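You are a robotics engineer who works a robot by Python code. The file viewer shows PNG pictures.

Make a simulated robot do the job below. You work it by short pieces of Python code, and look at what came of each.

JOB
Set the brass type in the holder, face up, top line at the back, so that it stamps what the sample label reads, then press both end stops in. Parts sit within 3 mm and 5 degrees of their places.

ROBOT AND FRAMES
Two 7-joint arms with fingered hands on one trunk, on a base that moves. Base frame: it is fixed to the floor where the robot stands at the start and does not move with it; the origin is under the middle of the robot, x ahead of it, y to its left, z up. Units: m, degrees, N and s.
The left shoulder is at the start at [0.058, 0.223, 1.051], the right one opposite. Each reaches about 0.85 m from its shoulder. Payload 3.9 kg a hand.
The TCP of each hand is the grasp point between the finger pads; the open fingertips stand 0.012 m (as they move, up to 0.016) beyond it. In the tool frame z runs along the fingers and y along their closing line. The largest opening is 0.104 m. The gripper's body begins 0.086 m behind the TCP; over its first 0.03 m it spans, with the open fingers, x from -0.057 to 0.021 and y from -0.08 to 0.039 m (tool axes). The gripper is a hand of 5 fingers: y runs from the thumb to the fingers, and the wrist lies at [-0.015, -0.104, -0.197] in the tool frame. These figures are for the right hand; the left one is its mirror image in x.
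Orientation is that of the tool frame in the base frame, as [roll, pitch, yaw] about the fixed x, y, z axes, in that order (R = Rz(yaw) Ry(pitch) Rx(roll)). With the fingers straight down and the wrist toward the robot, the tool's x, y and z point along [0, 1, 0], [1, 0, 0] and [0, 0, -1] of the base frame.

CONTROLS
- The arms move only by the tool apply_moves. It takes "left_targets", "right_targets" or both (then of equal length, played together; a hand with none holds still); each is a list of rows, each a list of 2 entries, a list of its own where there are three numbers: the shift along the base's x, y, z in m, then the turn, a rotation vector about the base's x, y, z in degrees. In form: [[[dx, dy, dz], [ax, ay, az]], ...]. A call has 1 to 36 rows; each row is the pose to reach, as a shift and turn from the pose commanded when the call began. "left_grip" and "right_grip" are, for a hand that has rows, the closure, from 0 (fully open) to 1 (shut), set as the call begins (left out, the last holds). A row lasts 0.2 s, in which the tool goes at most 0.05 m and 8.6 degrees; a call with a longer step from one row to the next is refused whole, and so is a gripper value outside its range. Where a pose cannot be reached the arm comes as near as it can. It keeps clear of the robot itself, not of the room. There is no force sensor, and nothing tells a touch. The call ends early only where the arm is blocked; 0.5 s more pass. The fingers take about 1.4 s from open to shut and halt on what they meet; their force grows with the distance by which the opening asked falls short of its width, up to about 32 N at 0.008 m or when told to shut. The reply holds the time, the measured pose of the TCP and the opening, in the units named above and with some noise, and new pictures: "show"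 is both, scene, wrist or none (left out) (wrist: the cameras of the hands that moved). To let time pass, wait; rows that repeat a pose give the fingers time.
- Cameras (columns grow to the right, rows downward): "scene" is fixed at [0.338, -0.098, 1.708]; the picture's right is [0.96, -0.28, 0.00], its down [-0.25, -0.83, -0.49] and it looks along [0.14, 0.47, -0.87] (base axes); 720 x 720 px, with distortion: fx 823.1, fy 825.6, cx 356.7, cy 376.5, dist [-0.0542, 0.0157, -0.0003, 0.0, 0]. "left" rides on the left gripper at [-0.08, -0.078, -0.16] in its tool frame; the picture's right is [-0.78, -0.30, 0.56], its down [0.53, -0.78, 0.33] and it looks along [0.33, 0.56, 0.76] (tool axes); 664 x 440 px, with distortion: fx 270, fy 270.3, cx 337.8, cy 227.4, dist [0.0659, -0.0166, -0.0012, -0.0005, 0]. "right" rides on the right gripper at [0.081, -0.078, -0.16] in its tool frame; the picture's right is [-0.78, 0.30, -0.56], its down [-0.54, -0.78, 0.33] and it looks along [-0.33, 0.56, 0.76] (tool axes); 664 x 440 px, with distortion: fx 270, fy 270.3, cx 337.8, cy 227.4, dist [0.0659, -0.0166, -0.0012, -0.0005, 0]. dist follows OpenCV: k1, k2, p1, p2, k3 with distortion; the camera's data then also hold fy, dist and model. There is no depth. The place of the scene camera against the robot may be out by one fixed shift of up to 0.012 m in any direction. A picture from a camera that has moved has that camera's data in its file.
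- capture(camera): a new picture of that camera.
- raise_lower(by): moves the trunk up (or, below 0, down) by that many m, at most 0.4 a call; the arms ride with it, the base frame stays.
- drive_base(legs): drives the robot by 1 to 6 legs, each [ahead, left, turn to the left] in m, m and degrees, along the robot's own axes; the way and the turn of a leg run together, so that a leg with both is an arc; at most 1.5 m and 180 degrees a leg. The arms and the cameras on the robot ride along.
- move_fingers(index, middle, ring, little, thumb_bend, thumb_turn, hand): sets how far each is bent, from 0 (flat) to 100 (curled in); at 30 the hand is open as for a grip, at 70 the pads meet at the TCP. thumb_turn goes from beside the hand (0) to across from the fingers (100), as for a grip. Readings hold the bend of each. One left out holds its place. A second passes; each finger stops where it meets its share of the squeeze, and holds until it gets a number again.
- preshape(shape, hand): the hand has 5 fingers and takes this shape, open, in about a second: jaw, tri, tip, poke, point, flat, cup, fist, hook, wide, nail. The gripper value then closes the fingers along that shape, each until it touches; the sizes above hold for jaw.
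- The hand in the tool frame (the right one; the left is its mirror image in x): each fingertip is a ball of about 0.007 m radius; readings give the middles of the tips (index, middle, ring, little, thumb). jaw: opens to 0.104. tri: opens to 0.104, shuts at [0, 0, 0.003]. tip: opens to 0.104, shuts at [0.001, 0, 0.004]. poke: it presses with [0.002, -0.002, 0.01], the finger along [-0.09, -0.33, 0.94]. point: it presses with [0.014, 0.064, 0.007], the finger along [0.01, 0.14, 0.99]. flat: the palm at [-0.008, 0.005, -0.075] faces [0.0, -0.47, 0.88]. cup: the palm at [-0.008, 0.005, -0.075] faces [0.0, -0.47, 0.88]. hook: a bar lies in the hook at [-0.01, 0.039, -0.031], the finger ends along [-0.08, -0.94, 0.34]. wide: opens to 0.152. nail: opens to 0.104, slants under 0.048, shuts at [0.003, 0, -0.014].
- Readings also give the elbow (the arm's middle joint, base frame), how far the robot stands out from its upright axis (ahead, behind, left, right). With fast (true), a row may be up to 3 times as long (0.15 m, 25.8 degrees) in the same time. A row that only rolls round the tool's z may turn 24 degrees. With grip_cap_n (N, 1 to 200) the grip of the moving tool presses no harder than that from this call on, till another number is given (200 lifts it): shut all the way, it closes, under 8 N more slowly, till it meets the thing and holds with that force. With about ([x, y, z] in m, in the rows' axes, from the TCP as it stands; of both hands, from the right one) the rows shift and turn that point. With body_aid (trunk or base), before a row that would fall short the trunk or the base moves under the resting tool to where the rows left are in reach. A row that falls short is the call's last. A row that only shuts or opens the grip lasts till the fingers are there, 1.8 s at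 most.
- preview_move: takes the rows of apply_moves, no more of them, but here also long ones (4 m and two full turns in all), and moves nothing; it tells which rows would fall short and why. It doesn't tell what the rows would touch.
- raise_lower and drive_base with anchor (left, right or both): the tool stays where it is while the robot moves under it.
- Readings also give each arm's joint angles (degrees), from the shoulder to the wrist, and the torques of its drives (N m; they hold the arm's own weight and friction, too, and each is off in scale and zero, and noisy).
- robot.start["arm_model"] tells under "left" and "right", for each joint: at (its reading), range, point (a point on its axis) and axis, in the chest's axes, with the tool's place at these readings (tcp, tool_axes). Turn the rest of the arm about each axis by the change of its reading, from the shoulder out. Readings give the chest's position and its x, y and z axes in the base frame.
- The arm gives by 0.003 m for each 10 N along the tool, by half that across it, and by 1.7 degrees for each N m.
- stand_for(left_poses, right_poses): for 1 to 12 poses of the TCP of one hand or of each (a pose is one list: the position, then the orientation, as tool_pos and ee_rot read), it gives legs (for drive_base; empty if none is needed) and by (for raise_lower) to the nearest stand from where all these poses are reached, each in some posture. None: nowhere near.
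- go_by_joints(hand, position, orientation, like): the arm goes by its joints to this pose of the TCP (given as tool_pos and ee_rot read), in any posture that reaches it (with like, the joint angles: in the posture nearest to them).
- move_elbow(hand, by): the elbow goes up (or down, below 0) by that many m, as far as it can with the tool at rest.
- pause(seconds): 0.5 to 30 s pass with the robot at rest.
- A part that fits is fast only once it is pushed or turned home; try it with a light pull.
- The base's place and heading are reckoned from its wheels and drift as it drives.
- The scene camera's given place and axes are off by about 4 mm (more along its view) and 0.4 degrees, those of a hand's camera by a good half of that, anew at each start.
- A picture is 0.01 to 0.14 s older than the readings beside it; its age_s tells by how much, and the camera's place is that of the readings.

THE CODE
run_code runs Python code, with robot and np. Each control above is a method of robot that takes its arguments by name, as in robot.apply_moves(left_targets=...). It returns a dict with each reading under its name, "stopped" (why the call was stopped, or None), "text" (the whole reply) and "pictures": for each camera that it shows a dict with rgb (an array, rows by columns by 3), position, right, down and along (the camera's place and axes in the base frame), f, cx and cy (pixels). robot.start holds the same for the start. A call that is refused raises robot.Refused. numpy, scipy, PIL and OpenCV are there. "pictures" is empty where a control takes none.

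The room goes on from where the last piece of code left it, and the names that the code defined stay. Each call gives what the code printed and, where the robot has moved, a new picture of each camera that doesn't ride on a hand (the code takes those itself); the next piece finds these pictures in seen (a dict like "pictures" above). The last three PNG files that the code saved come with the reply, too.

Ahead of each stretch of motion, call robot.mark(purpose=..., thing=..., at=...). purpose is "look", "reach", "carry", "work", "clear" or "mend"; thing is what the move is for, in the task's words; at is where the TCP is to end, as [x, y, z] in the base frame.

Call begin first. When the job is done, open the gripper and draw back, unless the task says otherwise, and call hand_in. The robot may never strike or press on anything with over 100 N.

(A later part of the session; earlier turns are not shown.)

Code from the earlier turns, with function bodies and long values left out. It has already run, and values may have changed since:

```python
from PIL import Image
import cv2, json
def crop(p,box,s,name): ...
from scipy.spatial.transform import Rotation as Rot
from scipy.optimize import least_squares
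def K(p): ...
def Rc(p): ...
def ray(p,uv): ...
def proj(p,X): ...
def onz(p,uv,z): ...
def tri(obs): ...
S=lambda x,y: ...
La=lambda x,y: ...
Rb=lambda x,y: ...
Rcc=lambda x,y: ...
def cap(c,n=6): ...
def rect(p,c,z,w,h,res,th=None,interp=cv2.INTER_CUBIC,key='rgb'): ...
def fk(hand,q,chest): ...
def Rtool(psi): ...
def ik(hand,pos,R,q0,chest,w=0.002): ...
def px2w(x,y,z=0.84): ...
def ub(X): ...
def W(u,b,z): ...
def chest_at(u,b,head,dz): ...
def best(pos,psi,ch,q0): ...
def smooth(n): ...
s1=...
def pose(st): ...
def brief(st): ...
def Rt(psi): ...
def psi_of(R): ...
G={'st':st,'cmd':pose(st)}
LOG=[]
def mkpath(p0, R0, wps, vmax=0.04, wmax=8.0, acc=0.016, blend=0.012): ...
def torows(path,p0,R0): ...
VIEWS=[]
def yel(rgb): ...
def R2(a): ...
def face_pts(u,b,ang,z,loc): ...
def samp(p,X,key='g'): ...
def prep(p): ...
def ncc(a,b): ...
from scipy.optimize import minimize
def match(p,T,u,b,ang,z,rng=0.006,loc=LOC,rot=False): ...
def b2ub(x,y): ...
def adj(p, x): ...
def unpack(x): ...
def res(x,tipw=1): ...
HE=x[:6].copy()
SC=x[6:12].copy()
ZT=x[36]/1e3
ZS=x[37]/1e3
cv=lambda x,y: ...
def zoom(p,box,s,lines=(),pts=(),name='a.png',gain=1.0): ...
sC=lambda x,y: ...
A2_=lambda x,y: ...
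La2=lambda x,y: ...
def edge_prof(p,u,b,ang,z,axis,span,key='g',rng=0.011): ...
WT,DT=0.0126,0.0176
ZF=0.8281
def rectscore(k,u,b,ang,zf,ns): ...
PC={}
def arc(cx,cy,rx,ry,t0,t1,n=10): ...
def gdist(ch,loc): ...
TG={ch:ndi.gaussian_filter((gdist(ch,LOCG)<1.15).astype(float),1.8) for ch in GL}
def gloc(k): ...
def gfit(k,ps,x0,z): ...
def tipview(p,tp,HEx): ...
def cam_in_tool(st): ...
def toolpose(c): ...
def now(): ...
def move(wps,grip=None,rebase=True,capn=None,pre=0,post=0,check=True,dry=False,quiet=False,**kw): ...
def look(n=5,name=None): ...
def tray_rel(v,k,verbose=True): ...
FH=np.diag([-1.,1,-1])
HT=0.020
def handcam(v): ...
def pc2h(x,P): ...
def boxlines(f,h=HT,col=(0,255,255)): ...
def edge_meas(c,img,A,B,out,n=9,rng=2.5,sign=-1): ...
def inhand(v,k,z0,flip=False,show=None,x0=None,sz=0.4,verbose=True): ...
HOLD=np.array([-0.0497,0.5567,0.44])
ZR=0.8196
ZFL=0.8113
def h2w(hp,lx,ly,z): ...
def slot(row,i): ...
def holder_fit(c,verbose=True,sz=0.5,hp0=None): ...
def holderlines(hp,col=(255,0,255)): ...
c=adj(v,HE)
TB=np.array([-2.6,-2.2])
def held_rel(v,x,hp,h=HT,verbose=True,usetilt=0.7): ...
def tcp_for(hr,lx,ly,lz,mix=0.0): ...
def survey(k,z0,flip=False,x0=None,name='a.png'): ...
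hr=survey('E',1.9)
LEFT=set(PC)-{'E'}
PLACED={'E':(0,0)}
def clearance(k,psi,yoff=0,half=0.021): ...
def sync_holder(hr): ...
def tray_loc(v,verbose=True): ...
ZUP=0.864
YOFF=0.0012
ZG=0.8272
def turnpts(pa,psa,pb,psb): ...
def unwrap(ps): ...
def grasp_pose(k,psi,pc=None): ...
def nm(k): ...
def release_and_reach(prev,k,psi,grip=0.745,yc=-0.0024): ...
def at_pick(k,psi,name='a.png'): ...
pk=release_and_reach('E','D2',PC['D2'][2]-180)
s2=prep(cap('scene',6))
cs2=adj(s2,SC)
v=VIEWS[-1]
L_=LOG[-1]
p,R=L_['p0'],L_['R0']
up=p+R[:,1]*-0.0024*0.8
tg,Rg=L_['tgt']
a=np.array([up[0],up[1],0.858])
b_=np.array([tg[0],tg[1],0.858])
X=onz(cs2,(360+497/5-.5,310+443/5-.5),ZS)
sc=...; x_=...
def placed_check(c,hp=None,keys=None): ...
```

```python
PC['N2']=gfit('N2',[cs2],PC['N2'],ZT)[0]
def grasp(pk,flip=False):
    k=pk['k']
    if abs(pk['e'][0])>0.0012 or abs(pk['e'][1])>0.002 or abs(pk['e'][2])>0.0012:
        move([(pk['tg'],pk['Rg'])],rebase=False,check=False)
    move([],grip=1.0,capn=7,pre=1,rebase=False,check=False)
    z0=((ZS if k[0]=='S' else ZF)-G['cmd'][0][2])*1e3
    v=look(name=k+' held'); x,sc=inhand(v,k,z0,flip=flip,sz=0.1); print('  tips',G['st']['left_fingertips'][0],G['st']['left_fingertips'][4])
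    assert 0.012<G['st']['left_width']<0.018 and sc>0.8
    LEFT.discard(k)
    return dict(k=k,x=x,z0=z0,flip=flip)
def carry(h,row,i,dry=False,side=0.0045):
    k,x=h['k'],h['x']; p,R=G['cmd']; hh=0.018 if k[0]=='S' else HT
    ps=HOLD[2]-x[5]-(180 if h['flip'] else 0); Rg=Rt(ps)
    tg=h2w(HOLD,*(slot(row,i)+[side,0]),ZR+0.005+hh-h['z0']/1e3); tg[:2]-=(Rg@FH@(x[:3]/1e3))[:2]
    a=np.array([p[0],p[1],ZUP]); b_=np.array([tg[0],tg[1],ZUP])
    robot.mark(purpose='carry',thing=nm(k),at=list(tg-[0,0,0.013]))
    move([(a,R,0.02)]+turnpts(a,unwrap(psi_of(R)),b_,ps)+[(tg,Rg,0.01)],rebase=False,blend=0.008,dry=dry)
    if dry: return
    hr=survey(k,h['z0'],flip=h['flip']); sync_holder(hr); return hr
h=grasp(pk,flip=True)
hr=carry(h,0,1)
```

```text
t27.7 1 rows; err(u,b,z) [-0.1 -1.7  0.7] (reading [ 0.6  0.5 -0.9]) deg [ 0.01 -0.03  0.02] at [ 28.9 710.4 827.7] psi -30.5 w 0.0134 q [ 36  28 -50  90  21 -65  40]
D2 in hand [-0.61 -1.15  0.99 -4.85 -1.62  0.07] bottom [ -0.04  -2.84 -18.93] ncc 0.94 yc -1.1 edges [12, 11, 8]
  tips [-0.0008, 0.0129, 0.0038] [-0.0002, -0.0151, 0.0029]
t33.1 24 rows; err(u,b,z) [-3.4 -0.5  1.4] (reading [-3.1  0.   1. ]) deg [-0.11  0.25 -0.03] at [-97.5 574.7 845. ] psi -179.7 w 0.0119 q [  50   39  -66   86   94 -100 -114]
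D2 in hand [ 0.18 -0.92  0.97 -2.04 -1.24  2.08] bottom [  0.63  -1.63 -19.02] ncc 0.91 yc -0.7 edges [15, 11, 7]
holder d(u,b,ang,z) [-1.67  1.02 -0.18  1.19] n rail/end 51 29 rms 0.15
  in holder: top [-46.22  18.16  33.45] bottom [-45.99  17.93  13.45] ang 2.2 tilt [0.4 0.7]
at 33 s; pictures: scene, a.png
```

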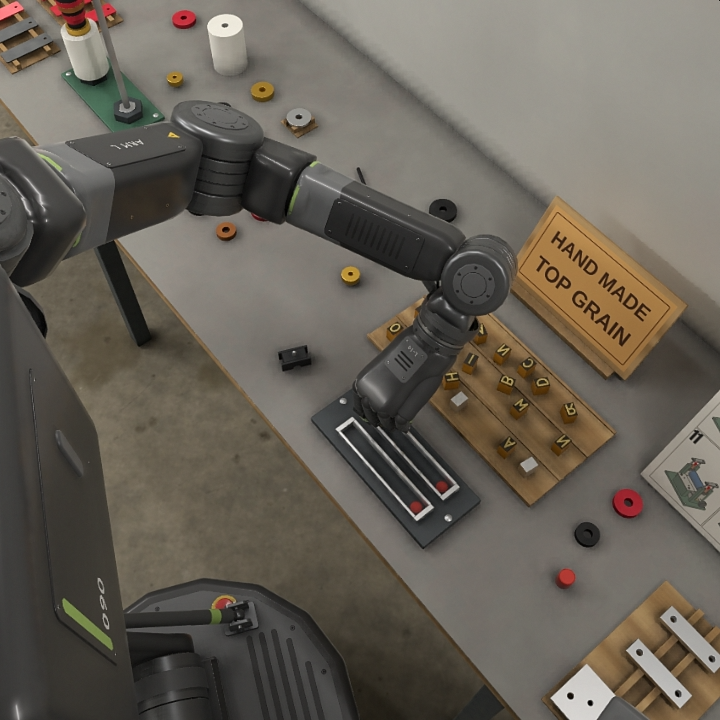

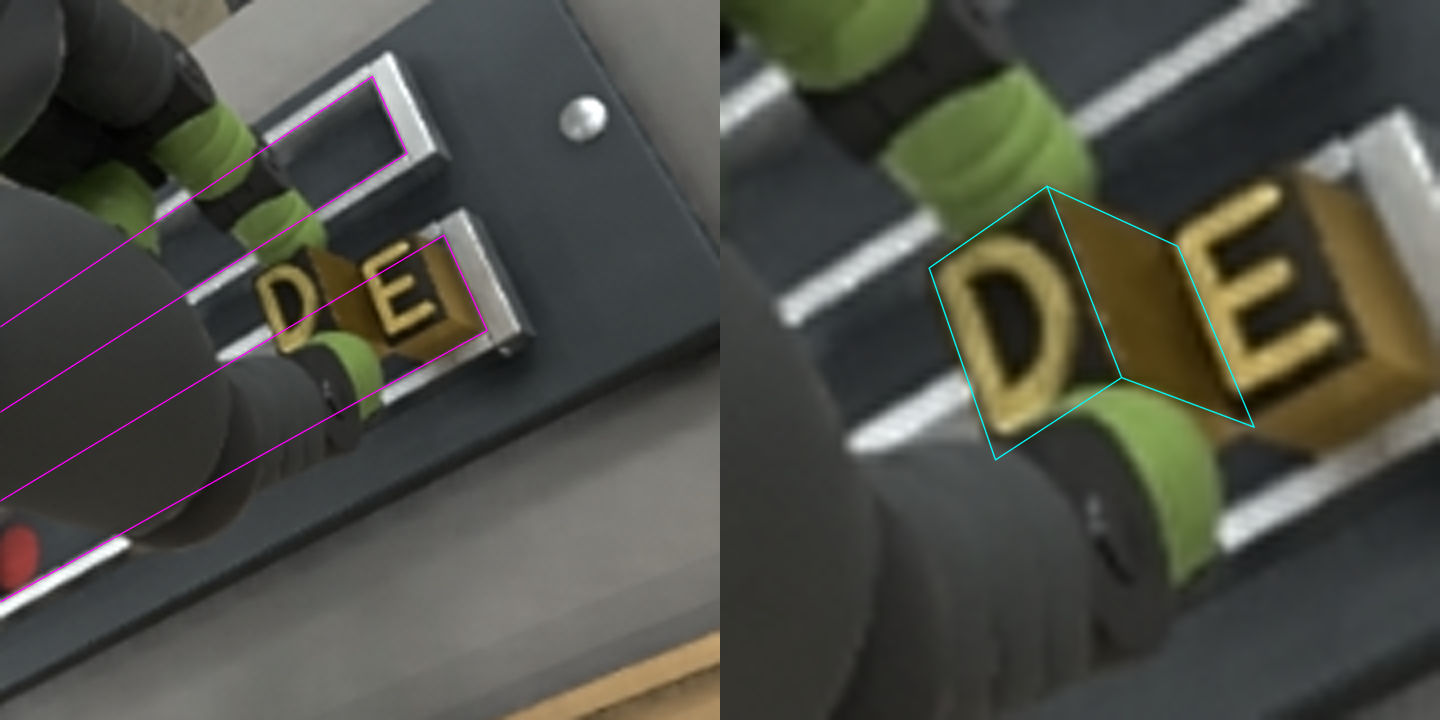

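```python
for L_ in LOG: print(L_['st']['time_s'],L_['st']['left_width'],L_['st']['left_fingertips'][0],L_['st']['left_fingertips'][4],L_['st']['left_bend'])
v=hr['v']; c=adj(v,HE); print(placed_check(c,hr['hp']))
inhand(v,'D2',h['z0'],flip=True,sz=2,show=False); inhand(VIEWS[-2],'D2',h['z0'],flip=True,sz=2,show=False)
Image.fromarray(np.hstack([zoom(w_,(315,240,385,320),10,name=None,gain=1.4) for w_ in VIEWS[-2:]])).save('a.png')
Image.fromarray(v['rgb']).resize((1328,880),Image.BICUBIC).save('b.png')
```

```text
Traceback (most recent call last):
  File "code33", line 2, in <module>
    for L_ in LOG: print(L_['st']['time_s'],L_['st']['left_width'],L_['st']['left_fingertips'][0],L_['st']['left_fingertips'][4],L_['st']['left_bend'])
                         ~~^^^^^^
KeyError: 'st'
at 33 s; pictures: none, as the robot has not moved
```

```python
LOG[:]=[L_ for L_ in LOG if 'st' in L_]
for L_ in LOG: print(L_['st']['time_s'],L_['st']['left_width'],L_['st']['left_fingertips'][0],L_['st']['left_fingertips'][4],L_['st']['left_bend'])
v=hr['v']; c=adj(v,HE); print(placed_check(c,hr['hp']))
inhand(v,'D2',h['z0'],flip=True,sz=2,show=False); inhand(VIEWS[-2],'D2',h['z0'],flip=True,sz=2,show=False)
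Image.fromarray(np.hstack([zoom(w_,(315,240,385,320),10,name=None,gain=1.4) for w_ in VIEWS[-2:]])).save('a.png')
Image.fromarray(v['rgb']).resize((1328,880),Image.BICUBIC).save('b.png')
```

```text
16.4 0.0275 [0.0003, 0.0215, 0.0032] [-0.0005, -0.0219, 0.0031] [59.0, 93.0, 95.0, 96.0, 59.0, 100.0]
16.9 0.0275 [0.0003, 0.0215, 0.0032] [-0.0005, -0.0219, 0.0031] [59.0, 93.0, 95.0, 96.0, 59.0, 100.0]
18.1 0.0146 [-0.0013, 0.012, 0.0035] [-0.0004, -0.0169, 0.0031] [66.0, 95.0, 97.0, 98.0, 64.0, 100.0]
20.9 0.0145 [-0.0013, 0.012, 0.0035] [-0.0004, -0.0169, 0.0031] [66.0, 100.0, 100.0, 100.0, 64.0, 100.0]
22.0 0.0145 [-0.0013, 0.012, 0.0035] [-0.0004, -0.0169, 0.0031] [66.0, 100.0, 100.0, 100.0, 64.0, 100.0]
23.6 0.0257 [0.0002, 0.0201, 0.0038] [-0.0001, -0.0209, 0.0033] [59.0, 96.0, 96.0, 97.0, 60.0, 100.0]
26.4 0.0258 [0.0004, 0.021, 0.0043] [-0.0001, -0.0209, 0.0033] [59.0, 93.0, 95.0, 96.0, 60.0, 100.0]
27.7 0.0134 [-0.0008, 0.0129, 0.0038] [-0.0002, -0.0151, 0.0029] [65.0, 96.0, 98.0, 100.0, 64.0, 100.0]
33.1 0.0119 [-0.0008, 0.0129, 0.0038] [-0.0015, -0.0144, 0.0027] [65.0, 100.0, 100.0, 100.0, 65.0, 100.0]
{'E': array([ 0.156 , -0.1471, -0.9018,  0.9485])}
D2 in hand [-2.86  2.18 -5.13  0.61 -1.69  0.59] bottom [ -2.27   2.39 -25.12] ncc 0.94 yc -0.7 edges [15, 11, 6]
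D2 in hand [-3.21  1.84 -3.95 -2.44 -2.18 -1.34] bottom [ -2.46   0.98 -23.92] ncc 0.96 yc -1.1 edges [13, 11, 8]
at 33 s; pictures: a.png, b.png
```

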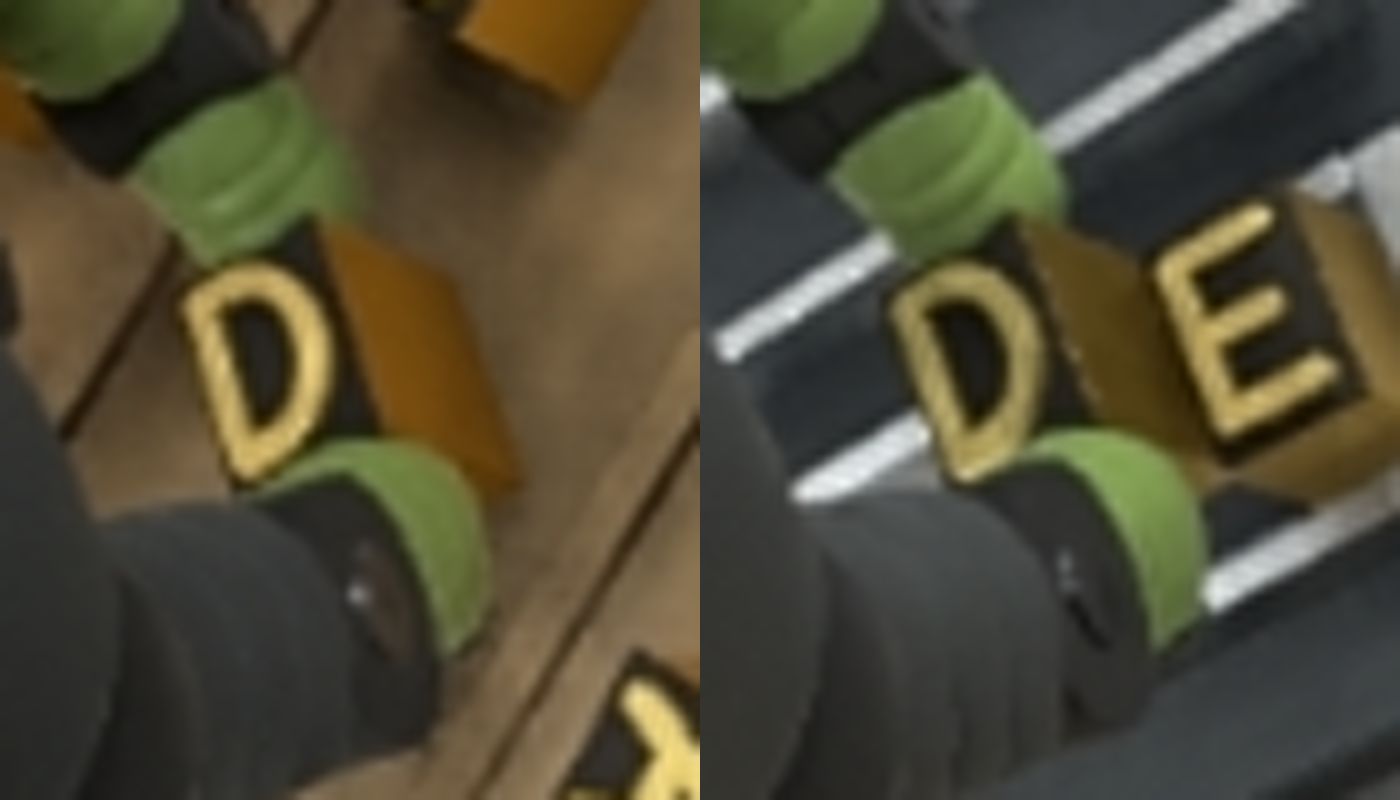

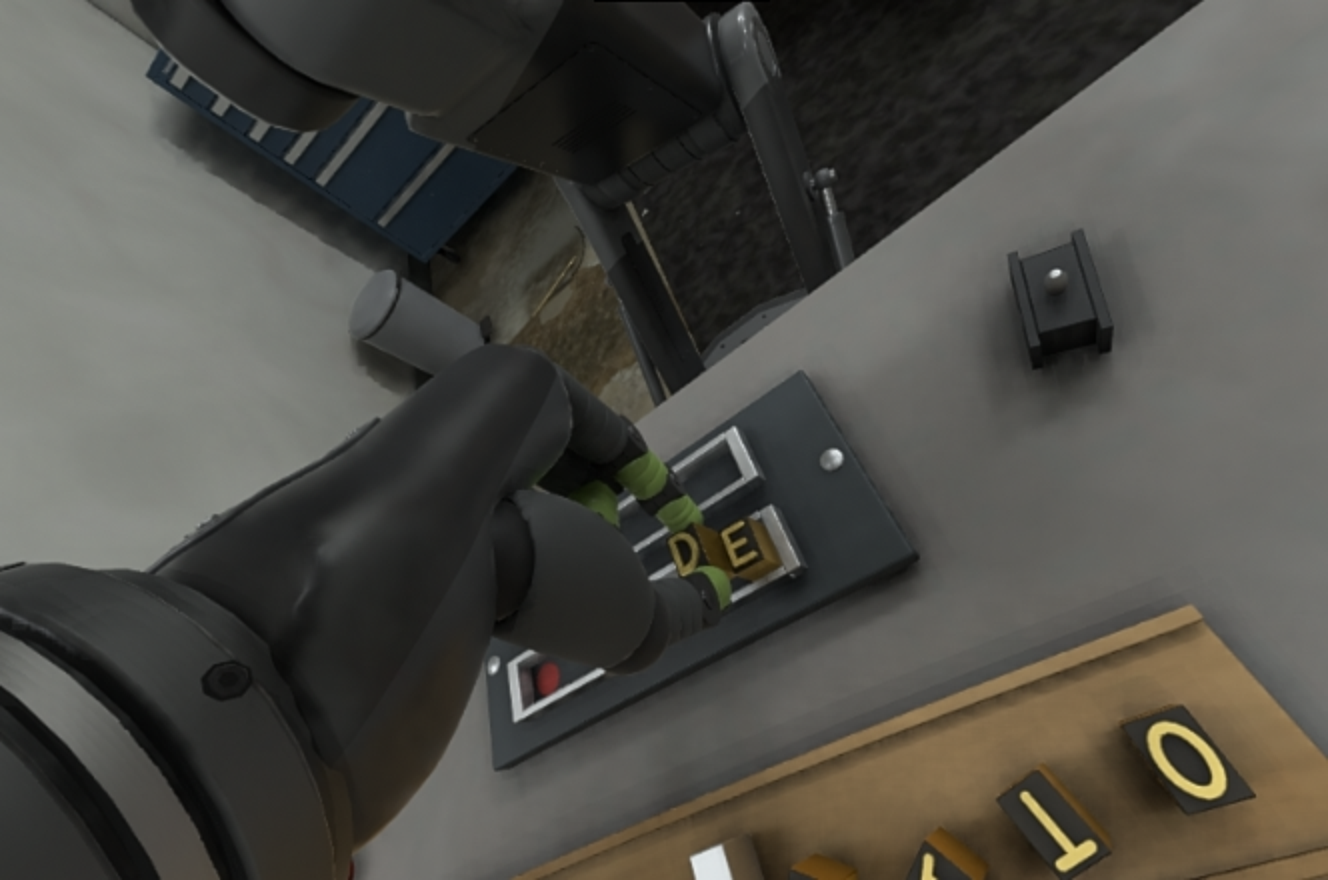

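```python
def to_map(hr,pose_):
    hp=hr['hp']; p,R=pose_; l=(ub(p)-hp[:2])@R2(hp[2])
    return h2w(HOLD,*l,p[2]-(hp[3]-ZR)),Rot.from_euler('z',HOLD[2]-hp[2],degrees=True).as_matrix()@R
def insert(h,hr,row,i,dx=0.0,lz=0.0005,enter=0.0016):
    sl=slot(row,i)+[dx,0]; f=lambda *a:to_map(hr,tcp_for(hr,*a))
    if h['k'][0]=='S': lz=max(lz,0.001)
    move([(*f(sl[0]+enter+0.0004,sl[1],0.0105),0.004),(*f(sl[0]+enter,sl[1],0.0055),0.004),(*f(sl[0],sl[1],lz,0.4),0.003)],blend=0.002,rebase=False)
    h2=survey(h['k'],h['z0'],flip=h['flip'],x0=hr['x']); print('  slot',(slot(row,i)*1e3).round(2),'tips',G['st']['left_fingertips'][0],G['st']['left_fingertips'][4])
    return h2
hr=insert(h,hr,0,1); print(placed_check(adj(hr['v'],HE),hr['hp']))
```

```text
t34.6 6 rows; err(u,b,z) [-0.9  0.8 -0.5] (reading [ 0.8 -0.1 -0.4]) deg [-0.08  0.12 -0.26] at [-98.9 576.3 830.4] psi 178.1 w 0.0123 q [  50   38  -67   84   93 -100 -117]
D2 in hand [-0.61 -0.59  1.02 -8.1   1.27  2.84] bottom [ -0.99  -3.42 -18.78] ncc 0.93 yc -0.7 edges [1, 6, 14]
holder d(u,b,ang,z) [-2.21  0.65 -0.2  -0.36] n rail/end 47 25 rms 0.14
  in holder: top [-46.29  19.73  20.43] bottom [-45.42  20.92   0.48] ang 0.7 tilt [-3.9  2.4]
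  slot [-48.15  20.  ] tips [-0.0008, 0.0129, 0.0038] [0.0001, -0.0142, 0.0033]
{'E': array([ 0.1957, -0.1809, -1.2519,  0.9447])}
at 35 s; pictures: scene, a.png
```

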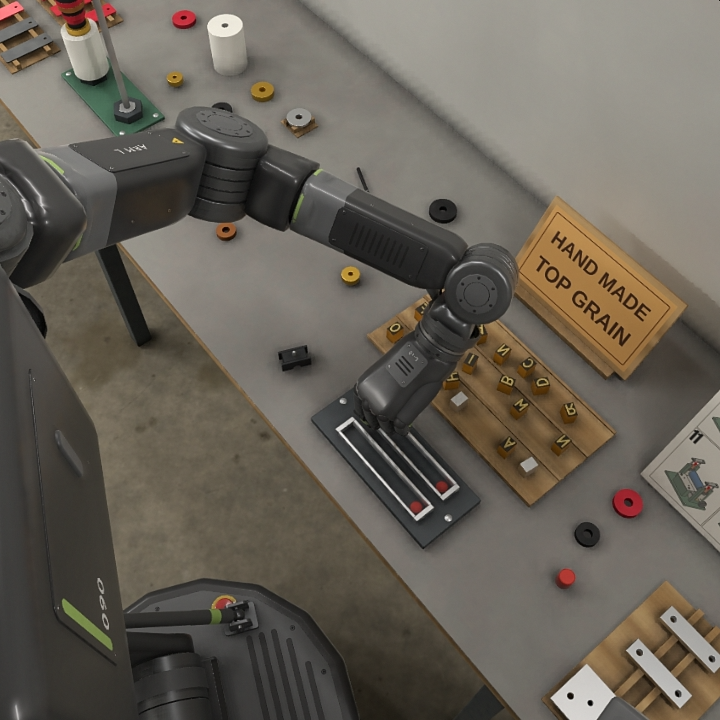

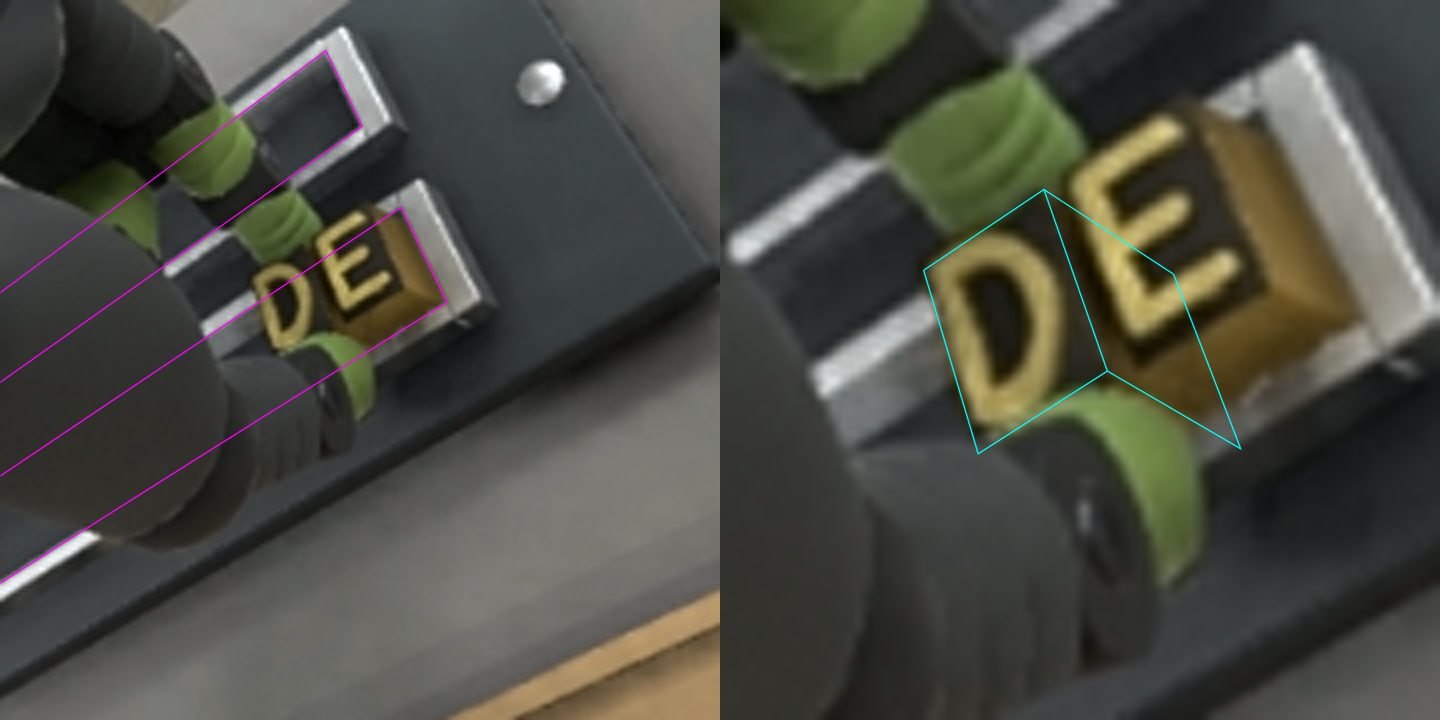

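```python
def inhand_top(v,k,z0,flip,x0,verbose=True):
    c=handcam(v); ch=k[0]; loc=gloc(k); T=TG[ch][::-1,::-1] if flip else TG[ch]
    m=(loc[...,1]>-0.0068)&~((loc[...,1]<-0.0055)&(loc[...,0]>0.002)); P3=np.c_[loc[m],np.full(m.sum(),0 if ch=='S' else 0.001)]
    mk=lambda y:np.array([y[0],y[1],z0,0,0,y[2]*5])
    f=lambda y:-ncc(samp(c,pc2h(mk(y),P3)),T[m])
    y0=min([np.array([x0[0]+a,x0[1]+b,x0[5]/5]) for a in np.arange(-3,3.1,.75) for b in np.arange(-3,3.1,.75)],key=f)
    o=minimize(f,y0,method='Nelder-Mead',options=dict(xatol=.005,fatol=1e-5,initial_simplex=np.vstack([y0,y0+np.eye(3)*.4]))); x=mk(o.x)
    ft=np.array(v['st']['left_fingertips'])[[0,4]]
    if verbose: print(k,'top in hand',x.round(2),'ncc',round(-o.fun,2),'yc',round(ft[:,1].mean()*1e3,1))
    G['im']=zoom(c,(310,240,390,320),9,lines=boxlines(lambda P:pc2h(x,P),0.018 if ch=='S' else HT),name=None,gain=1.4)
    x[3:5]=TB; return x,-o.fun
def survey(k,z0,flip=False,x0=None,name='a.png',top=False):
    v=look(name=k)
    x,sc=inhand_top(v,k,z0,flip,x0) if top else inhand(v,k,z0,flip=flip,sz=0.1,x0=x0)
    im1=G['im']; c=adj(v,HE); hp=holder_fit(c); hr=held_rel(v,x,hp,h=0.018 if k[0]=='S' else HT)
    im=zoom(c,(270,200,450,380),4,lines=holderlines(hp),name=None,gain=1.3)
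    if name: Image.fromarray(np.hstack([im,im1])).save(name)
    hr['x']=x; hr['sc']=sc; hr['v']=v
    return hr
def nudge(h,hr,du,db=0,dz=0):
    p,R=G['cmd']; move([(p+W(du,db,dz),R)],rebase=False,check=False)
    return survey(h['k'],h['z0'],flip=h['flip'],x0=hr['x'],top=True)
hr=survey('D2',h['z0'],True,hr['x'],top=True)
hr=nudge(h,hr,slot(0,1)[0]-hr['Lt'][0]); print(placed_check(adj(hr['v'],HE),hr['hp']),G['st']['left_fingertips'])
```

```text
D2 top in hand [-0.68 -0.72  1.05  0.    0.   -1.91] ncc 0.91 yc -0.7
holder d(u,b,ang,z) [-2.21  0.66 -0.2  -0.35] n rail/end 47 25 rms 0.14
  in holder: top [-46.21  19.85  20.45] bottom [-46.21  19.71   0.45] ang -4.1 tilt [0. 0.]
t35.3 1 rows; err(u,b,z) [-0.5  0.9  1. ] (reading [ 1.   1.4 -0.4]) deg [-0.09  0.22 -0.09] at [-100.4  576.4  831.8] psi 178.3 w 0.0123 q [  49   38  -67   84   93 -100 -117]
D2 top in hand [-0.5  -0.16  1.05  0.    0.   -1.16] ncc 0.92 yc -0.7
holder d(u,b,ang,z) [-2.27  0.27  0.01  0.91] n rail/end 44 28 rms 0.18
  in holder: top [-47.78  19.99  20.66] bottom [-47.78  19.81   0.66] ang -3.3 tilt [0. 0.]
{'E': array([-0.3871, -0.1185, -1.8246,  0.942 ])} [[-0.0008, 0.0129, 0.0038], [0.0093, -0.0019, -0.0591], [0.0246, -0.0044, -0.0662], [0.0366, -0.005, -0.0696], [0.0001, -0.0142, 0.0033]]
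at 35 s; pictures: scene, a.png
```

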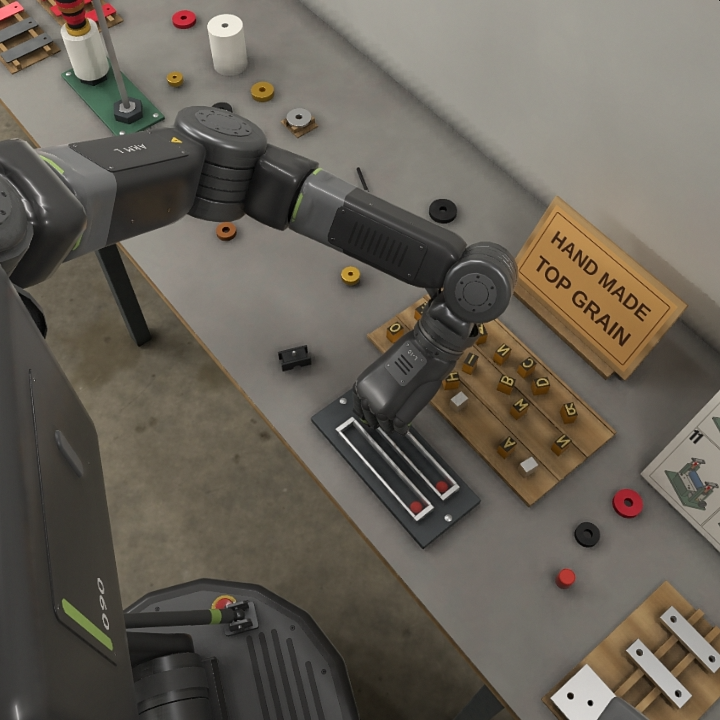

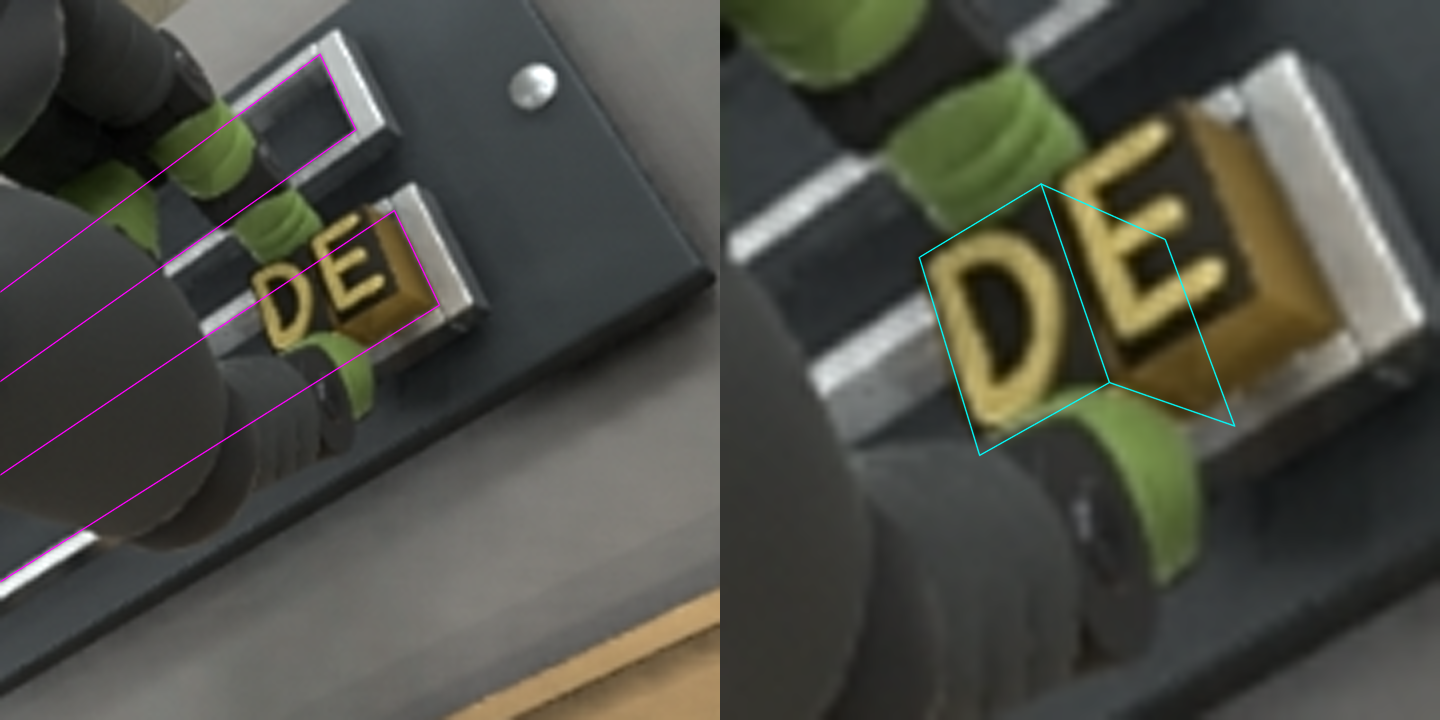

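```python
def holder_rect(c,hp,lx,ly,w,h_,res,gain=1.3,grid=True):
    z=ZFL+hp[3]-ZR+0.0207
    im=np.clip(rect(c,h2w(hp,lx,ly,0),z,w,h_,res,th=np.radians(22.6+hp[2]),key='rgbf')*gain,0,255).astype(np.uint8)
    if grid:
        for row in (0,1):
            for i in range(9):
                s_=slot(row,i); f=lambda x,y:(int(round(((x-lx)/res+(im.shape[1]-1)/2)*16)),int(round(((ly-y)/res+(im.shape[0]-1)/2)*16)))
                cv2.rectangle(im,f(s_[0]-WT/2,s_[1]+DT/2),f(s_[0]+WT/2,s_[1]-DT/2),(0,255,255),1,cv2.LINE_AA,4)
    return im
Image.fromarray(holder_rect(adj(hr['v'],HE),hr['hp'],-0.052,0.02,0.05,0.035,0.00004)).save('a.png')
```

```text
at 35 s; pictures: a.png
```

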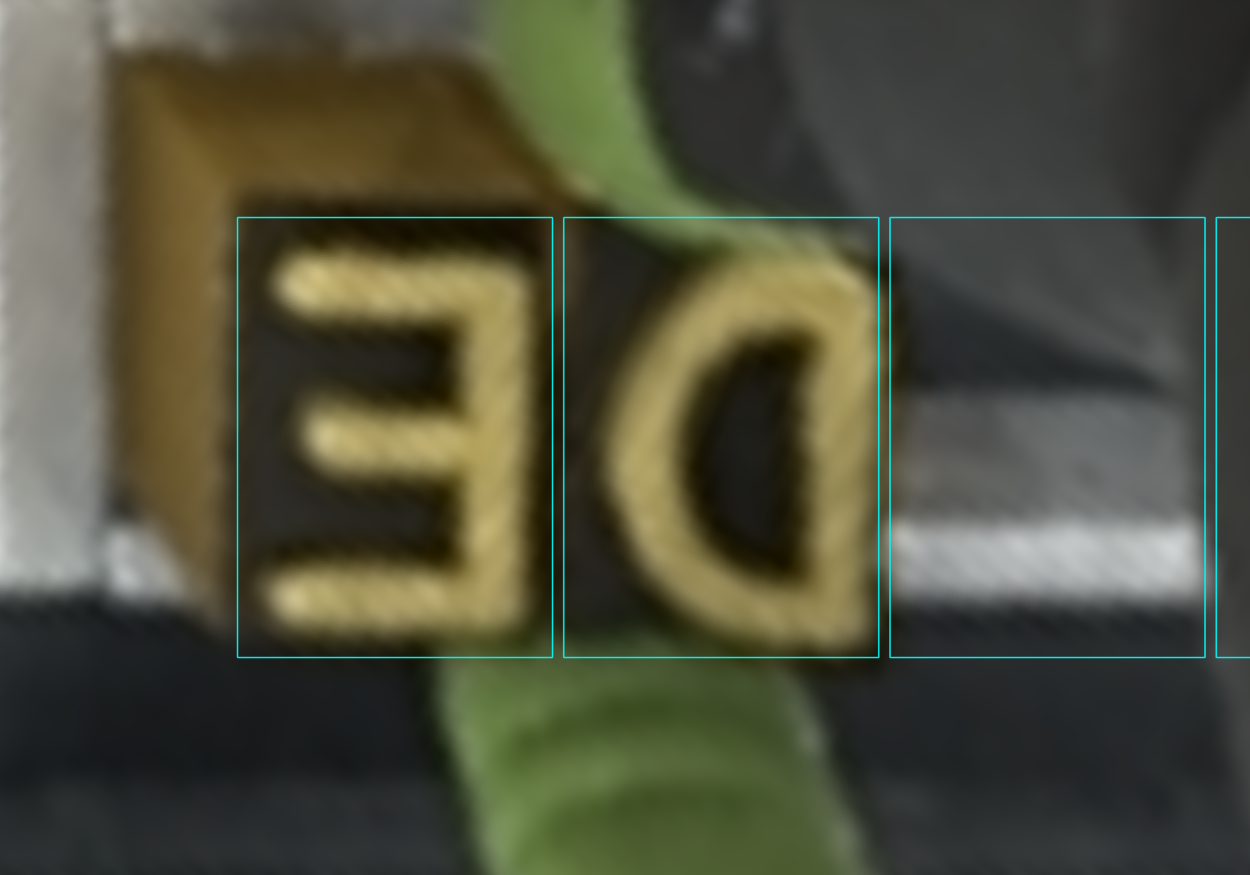

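```python
def release_and_reach(prev,k,psi,grip=0.745,yc=-0.001):
    p,R=G['cmd']; up=p+R[:,1]*yc*0.8
    robot.mark(purpose='clear',thing=nm(prev),at=[up[0],up[1],ZUP])
    move([],grip=grip,pre=1,rebase=False,check=False)
    tg,Rg=grasp_pose(k,psi); print('clearance',clearance(k,psi,YOFF))
    robot.mark(purpose='reach',thing=nm(k),at=list(tg))
    a=np.array([up[0],up[1],0.860]); b_=np.array([tg[0],tg[1],0.860])
    move([(up+[0,0,0.003],R,0.006),(a,R,0.02)]+turnpts(a,unwrap(psi_of(R)),b_,psi)+[([tg[0],tg[1],0.848],Rg,0.015)],rebase=False,blend=0.008)
    return at_pick(k,psi)
def descend(pk):
    assert pk['sc']>0.8 and np.linalg.norm(pk['e'][:2])<0.006
    move([(pk['tg']+[0,0,0.011],pk['Rg'],0.012),(pk['tg'],pk['Rg'],0.008)],rebase=False,blend=0.004,check=False)
    return at_pick(pk['k'],pk['psi'],name='b.png')
def check_scene(name=None):
    c=adj(prep(cap('scene',4)),SC); out=[]
    for k in sorted(LEFT):
        z=ZS if k[0]=='S' else ZT; x_,sc=gfit(k,[c],PC[k],z); d=(x_-PC[k])*[1e3,1e3,1]
        if sc<0.8: out.append(k+'?')
        elif np.linalg.norm(d[:2])>0.8 or abs(d[2])>2.5: out.append(f'{k}{d.round(1)}')
    print('scene: hidden or changed',out)
    if name: Image.fromarray(rect(c,W(-0.055,0.65,0),0.83,0.30,0.27,0.00025)).save(name)
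    return c
check_scene()
PLACED['D2']=(0,1)
pk=release_and_reach('D2','A3',PC['A3'][2]-360)
```

```text
scene: hidden or changed ['A1?', 'A2?', 'F?', 'G?', 'L?', 'P?', 'T?']
t36.9 1 rows; err(u,b,z) [-0.7  1.6  1.1] (reading [ 0.7  1.6 -0.3]) deg [-0.04  0.18 -0.09] at [-100.6  577.1  831.9] psi 178.3 w 0.0252 q [  49   38  -67   84   93 -100 -117]
clearance {'idx': (np.float64(22.8), 'S2'), 'thb': (np.float64(16.7), 'M')}
t39.0 8 rows; err(u,b,z) [-0.1 -1.1  1.9] (reading [ 1.7 -2.4  2.9]) deg [ 0.26  0.14 -0.24] at [ 21.8 666.5 849.9] psi -176.8 w 0.0252 q [  64   11  -67   39   89 -104 -128]
  tray d(u,b,z) [-1.62  1.01  0.01] ['S1', 'I', 'C', 'M', 'D1', 'N1', 'H', 'A3', 'A2', 'N2'] rms px 0.21
  A3 score 0.93 vs map [-0.1 -0.1  0.7] needed shift (hand frame) [  1.46  -2.11 -22.73] chain err [-1.4 -2.2  1.9] dpsi 1.0
at 39 s; pictures: scene, a.png
```

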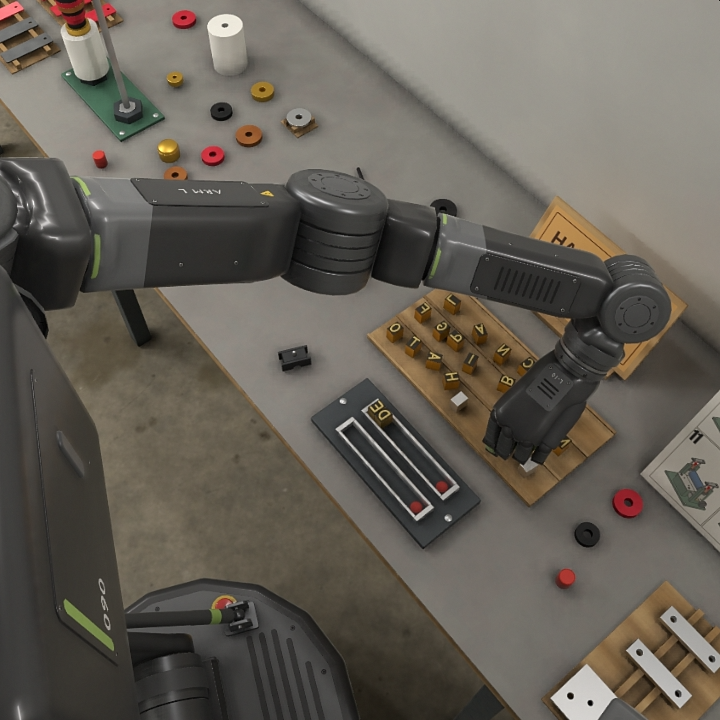

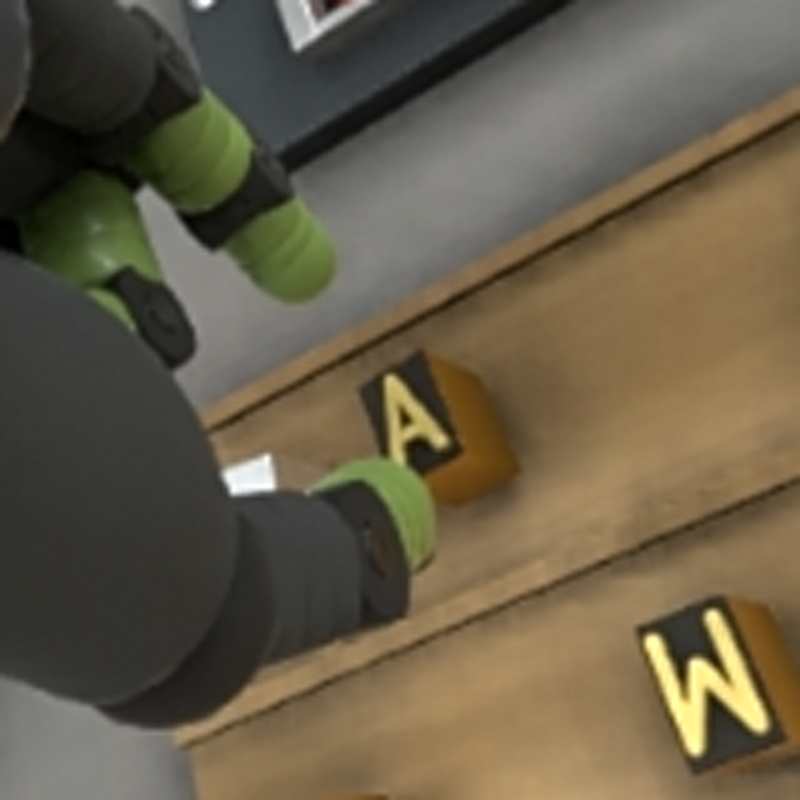

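```python
ZG=0.8260
pk['tg'][2]=ZG
print(placed_check(check_scene()))
pk=descend(pk)
h=grasp(pk,flip=False)
hr=carry(h,0,2)
```

```text
scene: hidden or changed ['A3?', 'D1?', 'M?', 'N2?', 'R?', 'S2?']
{'E': array([-0.6511,  0.5799, -2.0478,  0.844 ]), 'D2': array([-0.5069,  0.4459, -1.7667,  0.9169])}
t39.9 3 rows; err(u,b,z) [-0.9  1.  -0.4] (reading [-0.2  0.9 -2.4]) deg [-0.37 -0.09 -0.2 ] at [ 20.9 668.5 825.6] psi -176.8 w 0.0252 q [  63    9  -67   32   88 -102 -133]
  tray d(u,b,z) [-1.32  0.77  0.95] ['S1', 'I', 'C', 'M', 'D1', 'N1', 'H', 'A3', 'A2', 'N2'] rms px 0.22
  A3 score 0.97 vs map [-0.1 -0.2  0.4] needed shift (hand frame) [0.41 0.37 1.31] chain err [ 0.4 -0.3 -1.3] dpsi 0.6
t40.4 1 rows; err(u,b,z) [-1.8  1.5 -0.2] (reading [-1.5  1.3 -0.5]) deg [ 0.18 -0.27  0.26] at [ 20.  668.8 825.8] psi -176.3 w 0.0252 q [  63    9  -67   33   88 -102 -132]
t41.7 1 rows; err(u,b,z) [-1.4  1.3 -0.2] (reading [-1.2  1.1 -0.4]) deg [ 0.16 -0.25  0.27] at [ 20.4 668.7 825.8] psi -176.3 w 0.0117 q [  63    9  -67   33   88 -102 -132]
A3 in hand [-0.51 -1.73  2.1  -1.83 -0.4  -1.33] bottom [ -0.37  -2.37 -17.89] ncc 0.97 yc -2.2 edges [11, 9, 12]
  tips [-0.0013, 0.0122, 0.0052] [0.0003, -0.0165, 0.0026]
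Traceback (most recent call last):
  File "code39", line 6, in <module>
    h=grasp(pk,flip=False)
  File "code32", line 10, in grasp
    assert 0.012<G['st']['left_width']<0.018 and sc>0.8
           ^^^^^^^^^^^^^^^^^^^^^^^^^^^^^^^^^^^^^^^^^^^^
AssertionError
at 42 s; pictures: scene, b.png
```

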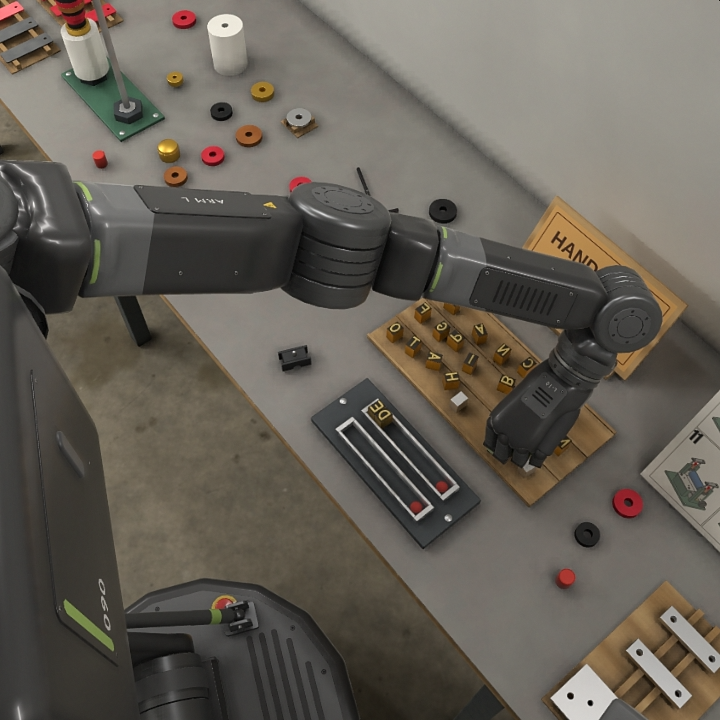

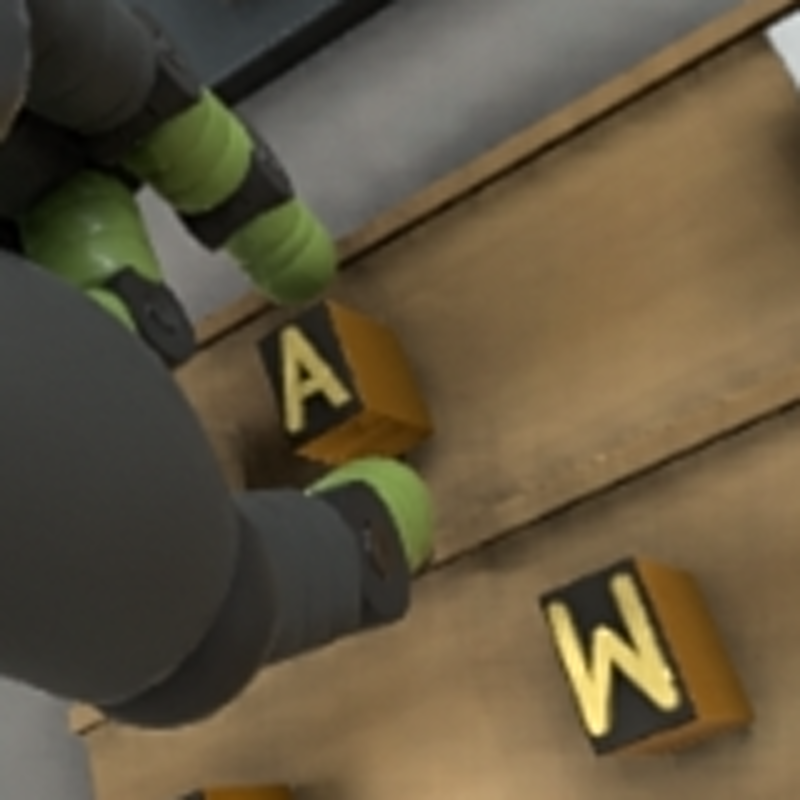

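```python
def grasp(pk,flip=False):
    k=pk['k']
    if abs(pk['e'][0])>0.0015 or abs(pk['e'][1])>0.0025 or pk['e'][2]<-0.0014 or pk['e'][2]>0.0018:
        move([(pk['tg'],pk['Rg'])],rebase=False,check=False)
    move([],grip=1.0,capn=7,pre=1,rebase=False,check=False)
    z0=((ZS if k[0]=='S' else ZF)-G['cmd'][0][2])*1e3
    v=look(name=k+' held'); x,sc=inhand(v,k,z0,flip=flip,sz=0.1); print('  tips',G['st']['left_fingertips'][0],G['st']['left_fingertips'][4])
    LEFT.discard(k); G['h']=dict(k=k,x=x,z0=z0,flip=flip)
    assert 0.009<G['st']['left_width']<0.019 and sc>0.8
    return G['h']
x,sc=inhand(VIEWS[-1],'A3',2.1,sz=0.1); h=dict(k='A3',x=x,z0=2.1,flip=False); LEFT.discard('A3')
hr=carry(h,0,2)
```

```text
A3 in hand [-0.51 -1.73  2.1  -1.83 -0.4  -1.33] bottom [ -0.37  -2.37 -17.89] ncc 0.97 yc -2.2 edges [11, 9, 12]
t47.7 28 rows; err(u,b,z) [-3.6  3.5 -0.5] (reading [-3.5  2.7 -0.6]) deg [-0.19 -0.11  0.  ] at [-83.6 581.7 842. ] psi 1.8 w 0.0116 q [ 13  35 -45 124  -2 -96  74]
A3 in hand [-0.06 -2.13  2.06 -2.41 -3.85 -1.06] bottom [  1.27  -2.98 -17.88] ncc 0.96 yc -1.7 edges [11, 10, 10]
holder d(u,b,ang,z) [-0.05  0.23 -0.03 -0.42] n rail/end 139 30 rms 0.14
  in holder: top [-33.65  22.91  33.2 ] bottom [-33.17  22.97  13.21] ang 0.3 tilt [ 0.1 -1.2]
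at 48 s; pictures: scene, a.png
```

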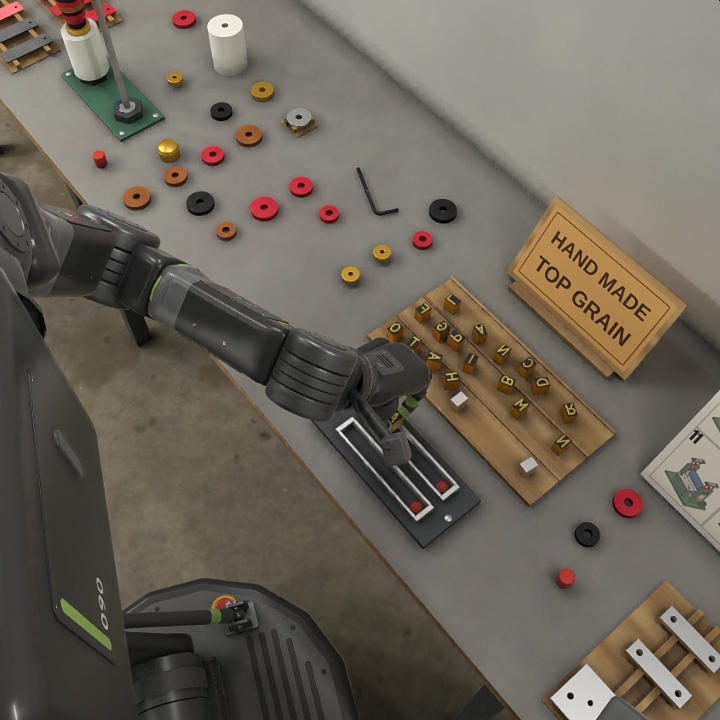

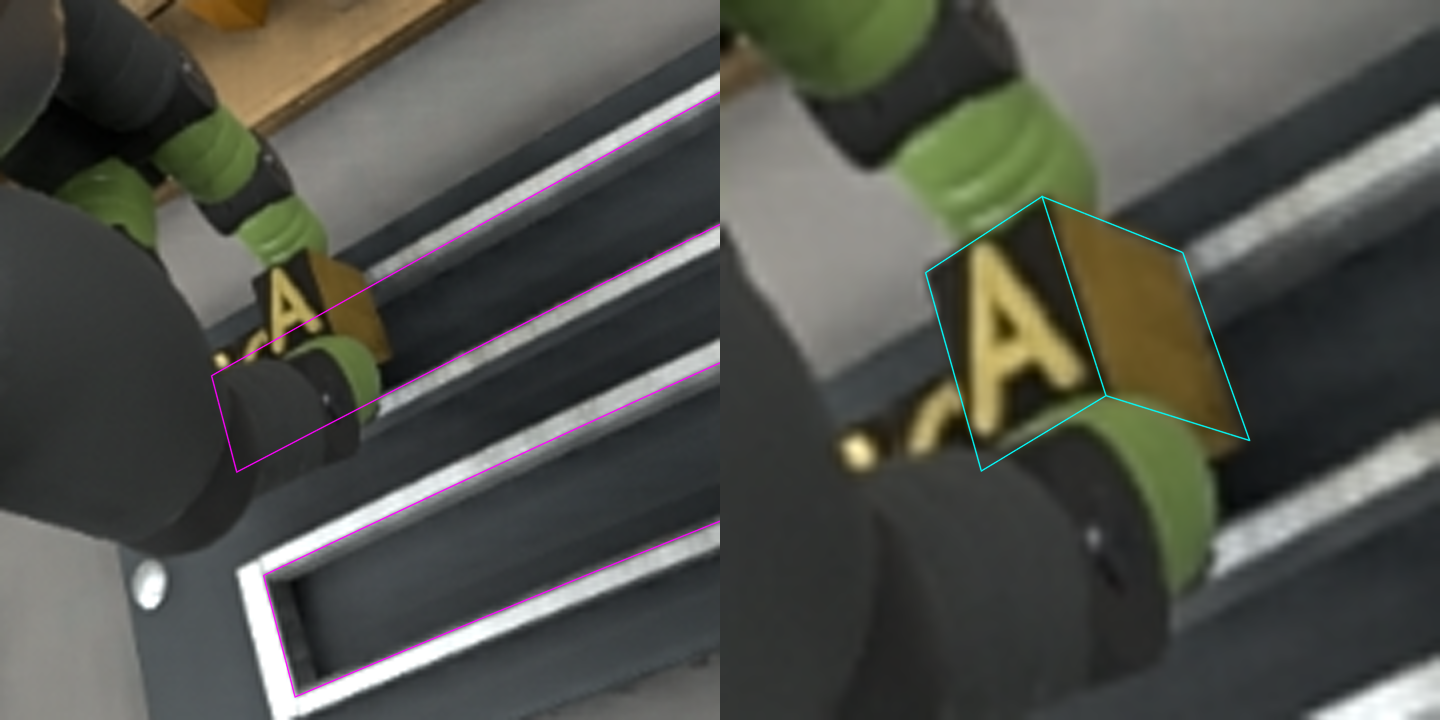

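```python
def insert(h,hr,row,i,dx=0.0,lz=0.0005,enter=0.0014):
    sl=slot(row,i)+[dx,0]; f=lambda *a:to_map(hr,tcp_for(hr,*a))
    if h['k'][0]=='S': lz=max(lz,0.001)
    move([(*f(sl[0]+enter+0.0004,sl[1],0.011),0.004),(*f(sl[0]+enter,sl[1],0.0055),0.004),(*f(sl[0],sl[1],lz,0.4),0.003)],blend=0.002,rebase=False)
    h2=survey(h['k'],h['z0'],flip=h['flip'],x0=hr['x'],top=True,name=None); print('  slot',(slot(row,i)*1e3).round(2),'tips',G['st']['left_fingertips'][0],G['st']['left_fingertips'][4])
    show_ins(h2,row,i); return h2
def show_ins(h2,row,i,name='b.png'):
    c=adj(h2['v'],HE); s_=slot(row,i)
    Image.fromarray(np.hstack([holder_rect(c,h2['hp'],s_[0]-0.004,s_[1],0.0432,0.0432,0.00006),G['im']])).save(name)
hr=insert(h,hr,0,2)
```

```text
t49.1 5 rows; err(u,b,z) [ 0.9 -0.   0.2] (reading [ 1.6 -0.6  1.1]) deg [-0.04  0.07  0.18] at [-84.3 578.5 829.9] psi 1.7 w 0.0121 q [ 11  35 -45 123  -3 -93  74]
A3 top in hand [ 0.48 -2.14  2.1   0.    0.    1.2 ] ncc 0.98 yc -2.3
holder d(u,b,ang,z) [-0.14 -0.29 -0.02  0.4 ] n rail/end 135 30 rms 0.14
  in holder: top [-33.79  20.19  20.31] bottom [-33.71  20.17   0.31] ang 2.5 tilt [0. 0.]
  slot [-35.1  20. ] tips [-0.0019, 0.0115, 0.004] [-0.0016, -0.0161, 0.0026]
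at 49 s; pictures: scene, b.png
```

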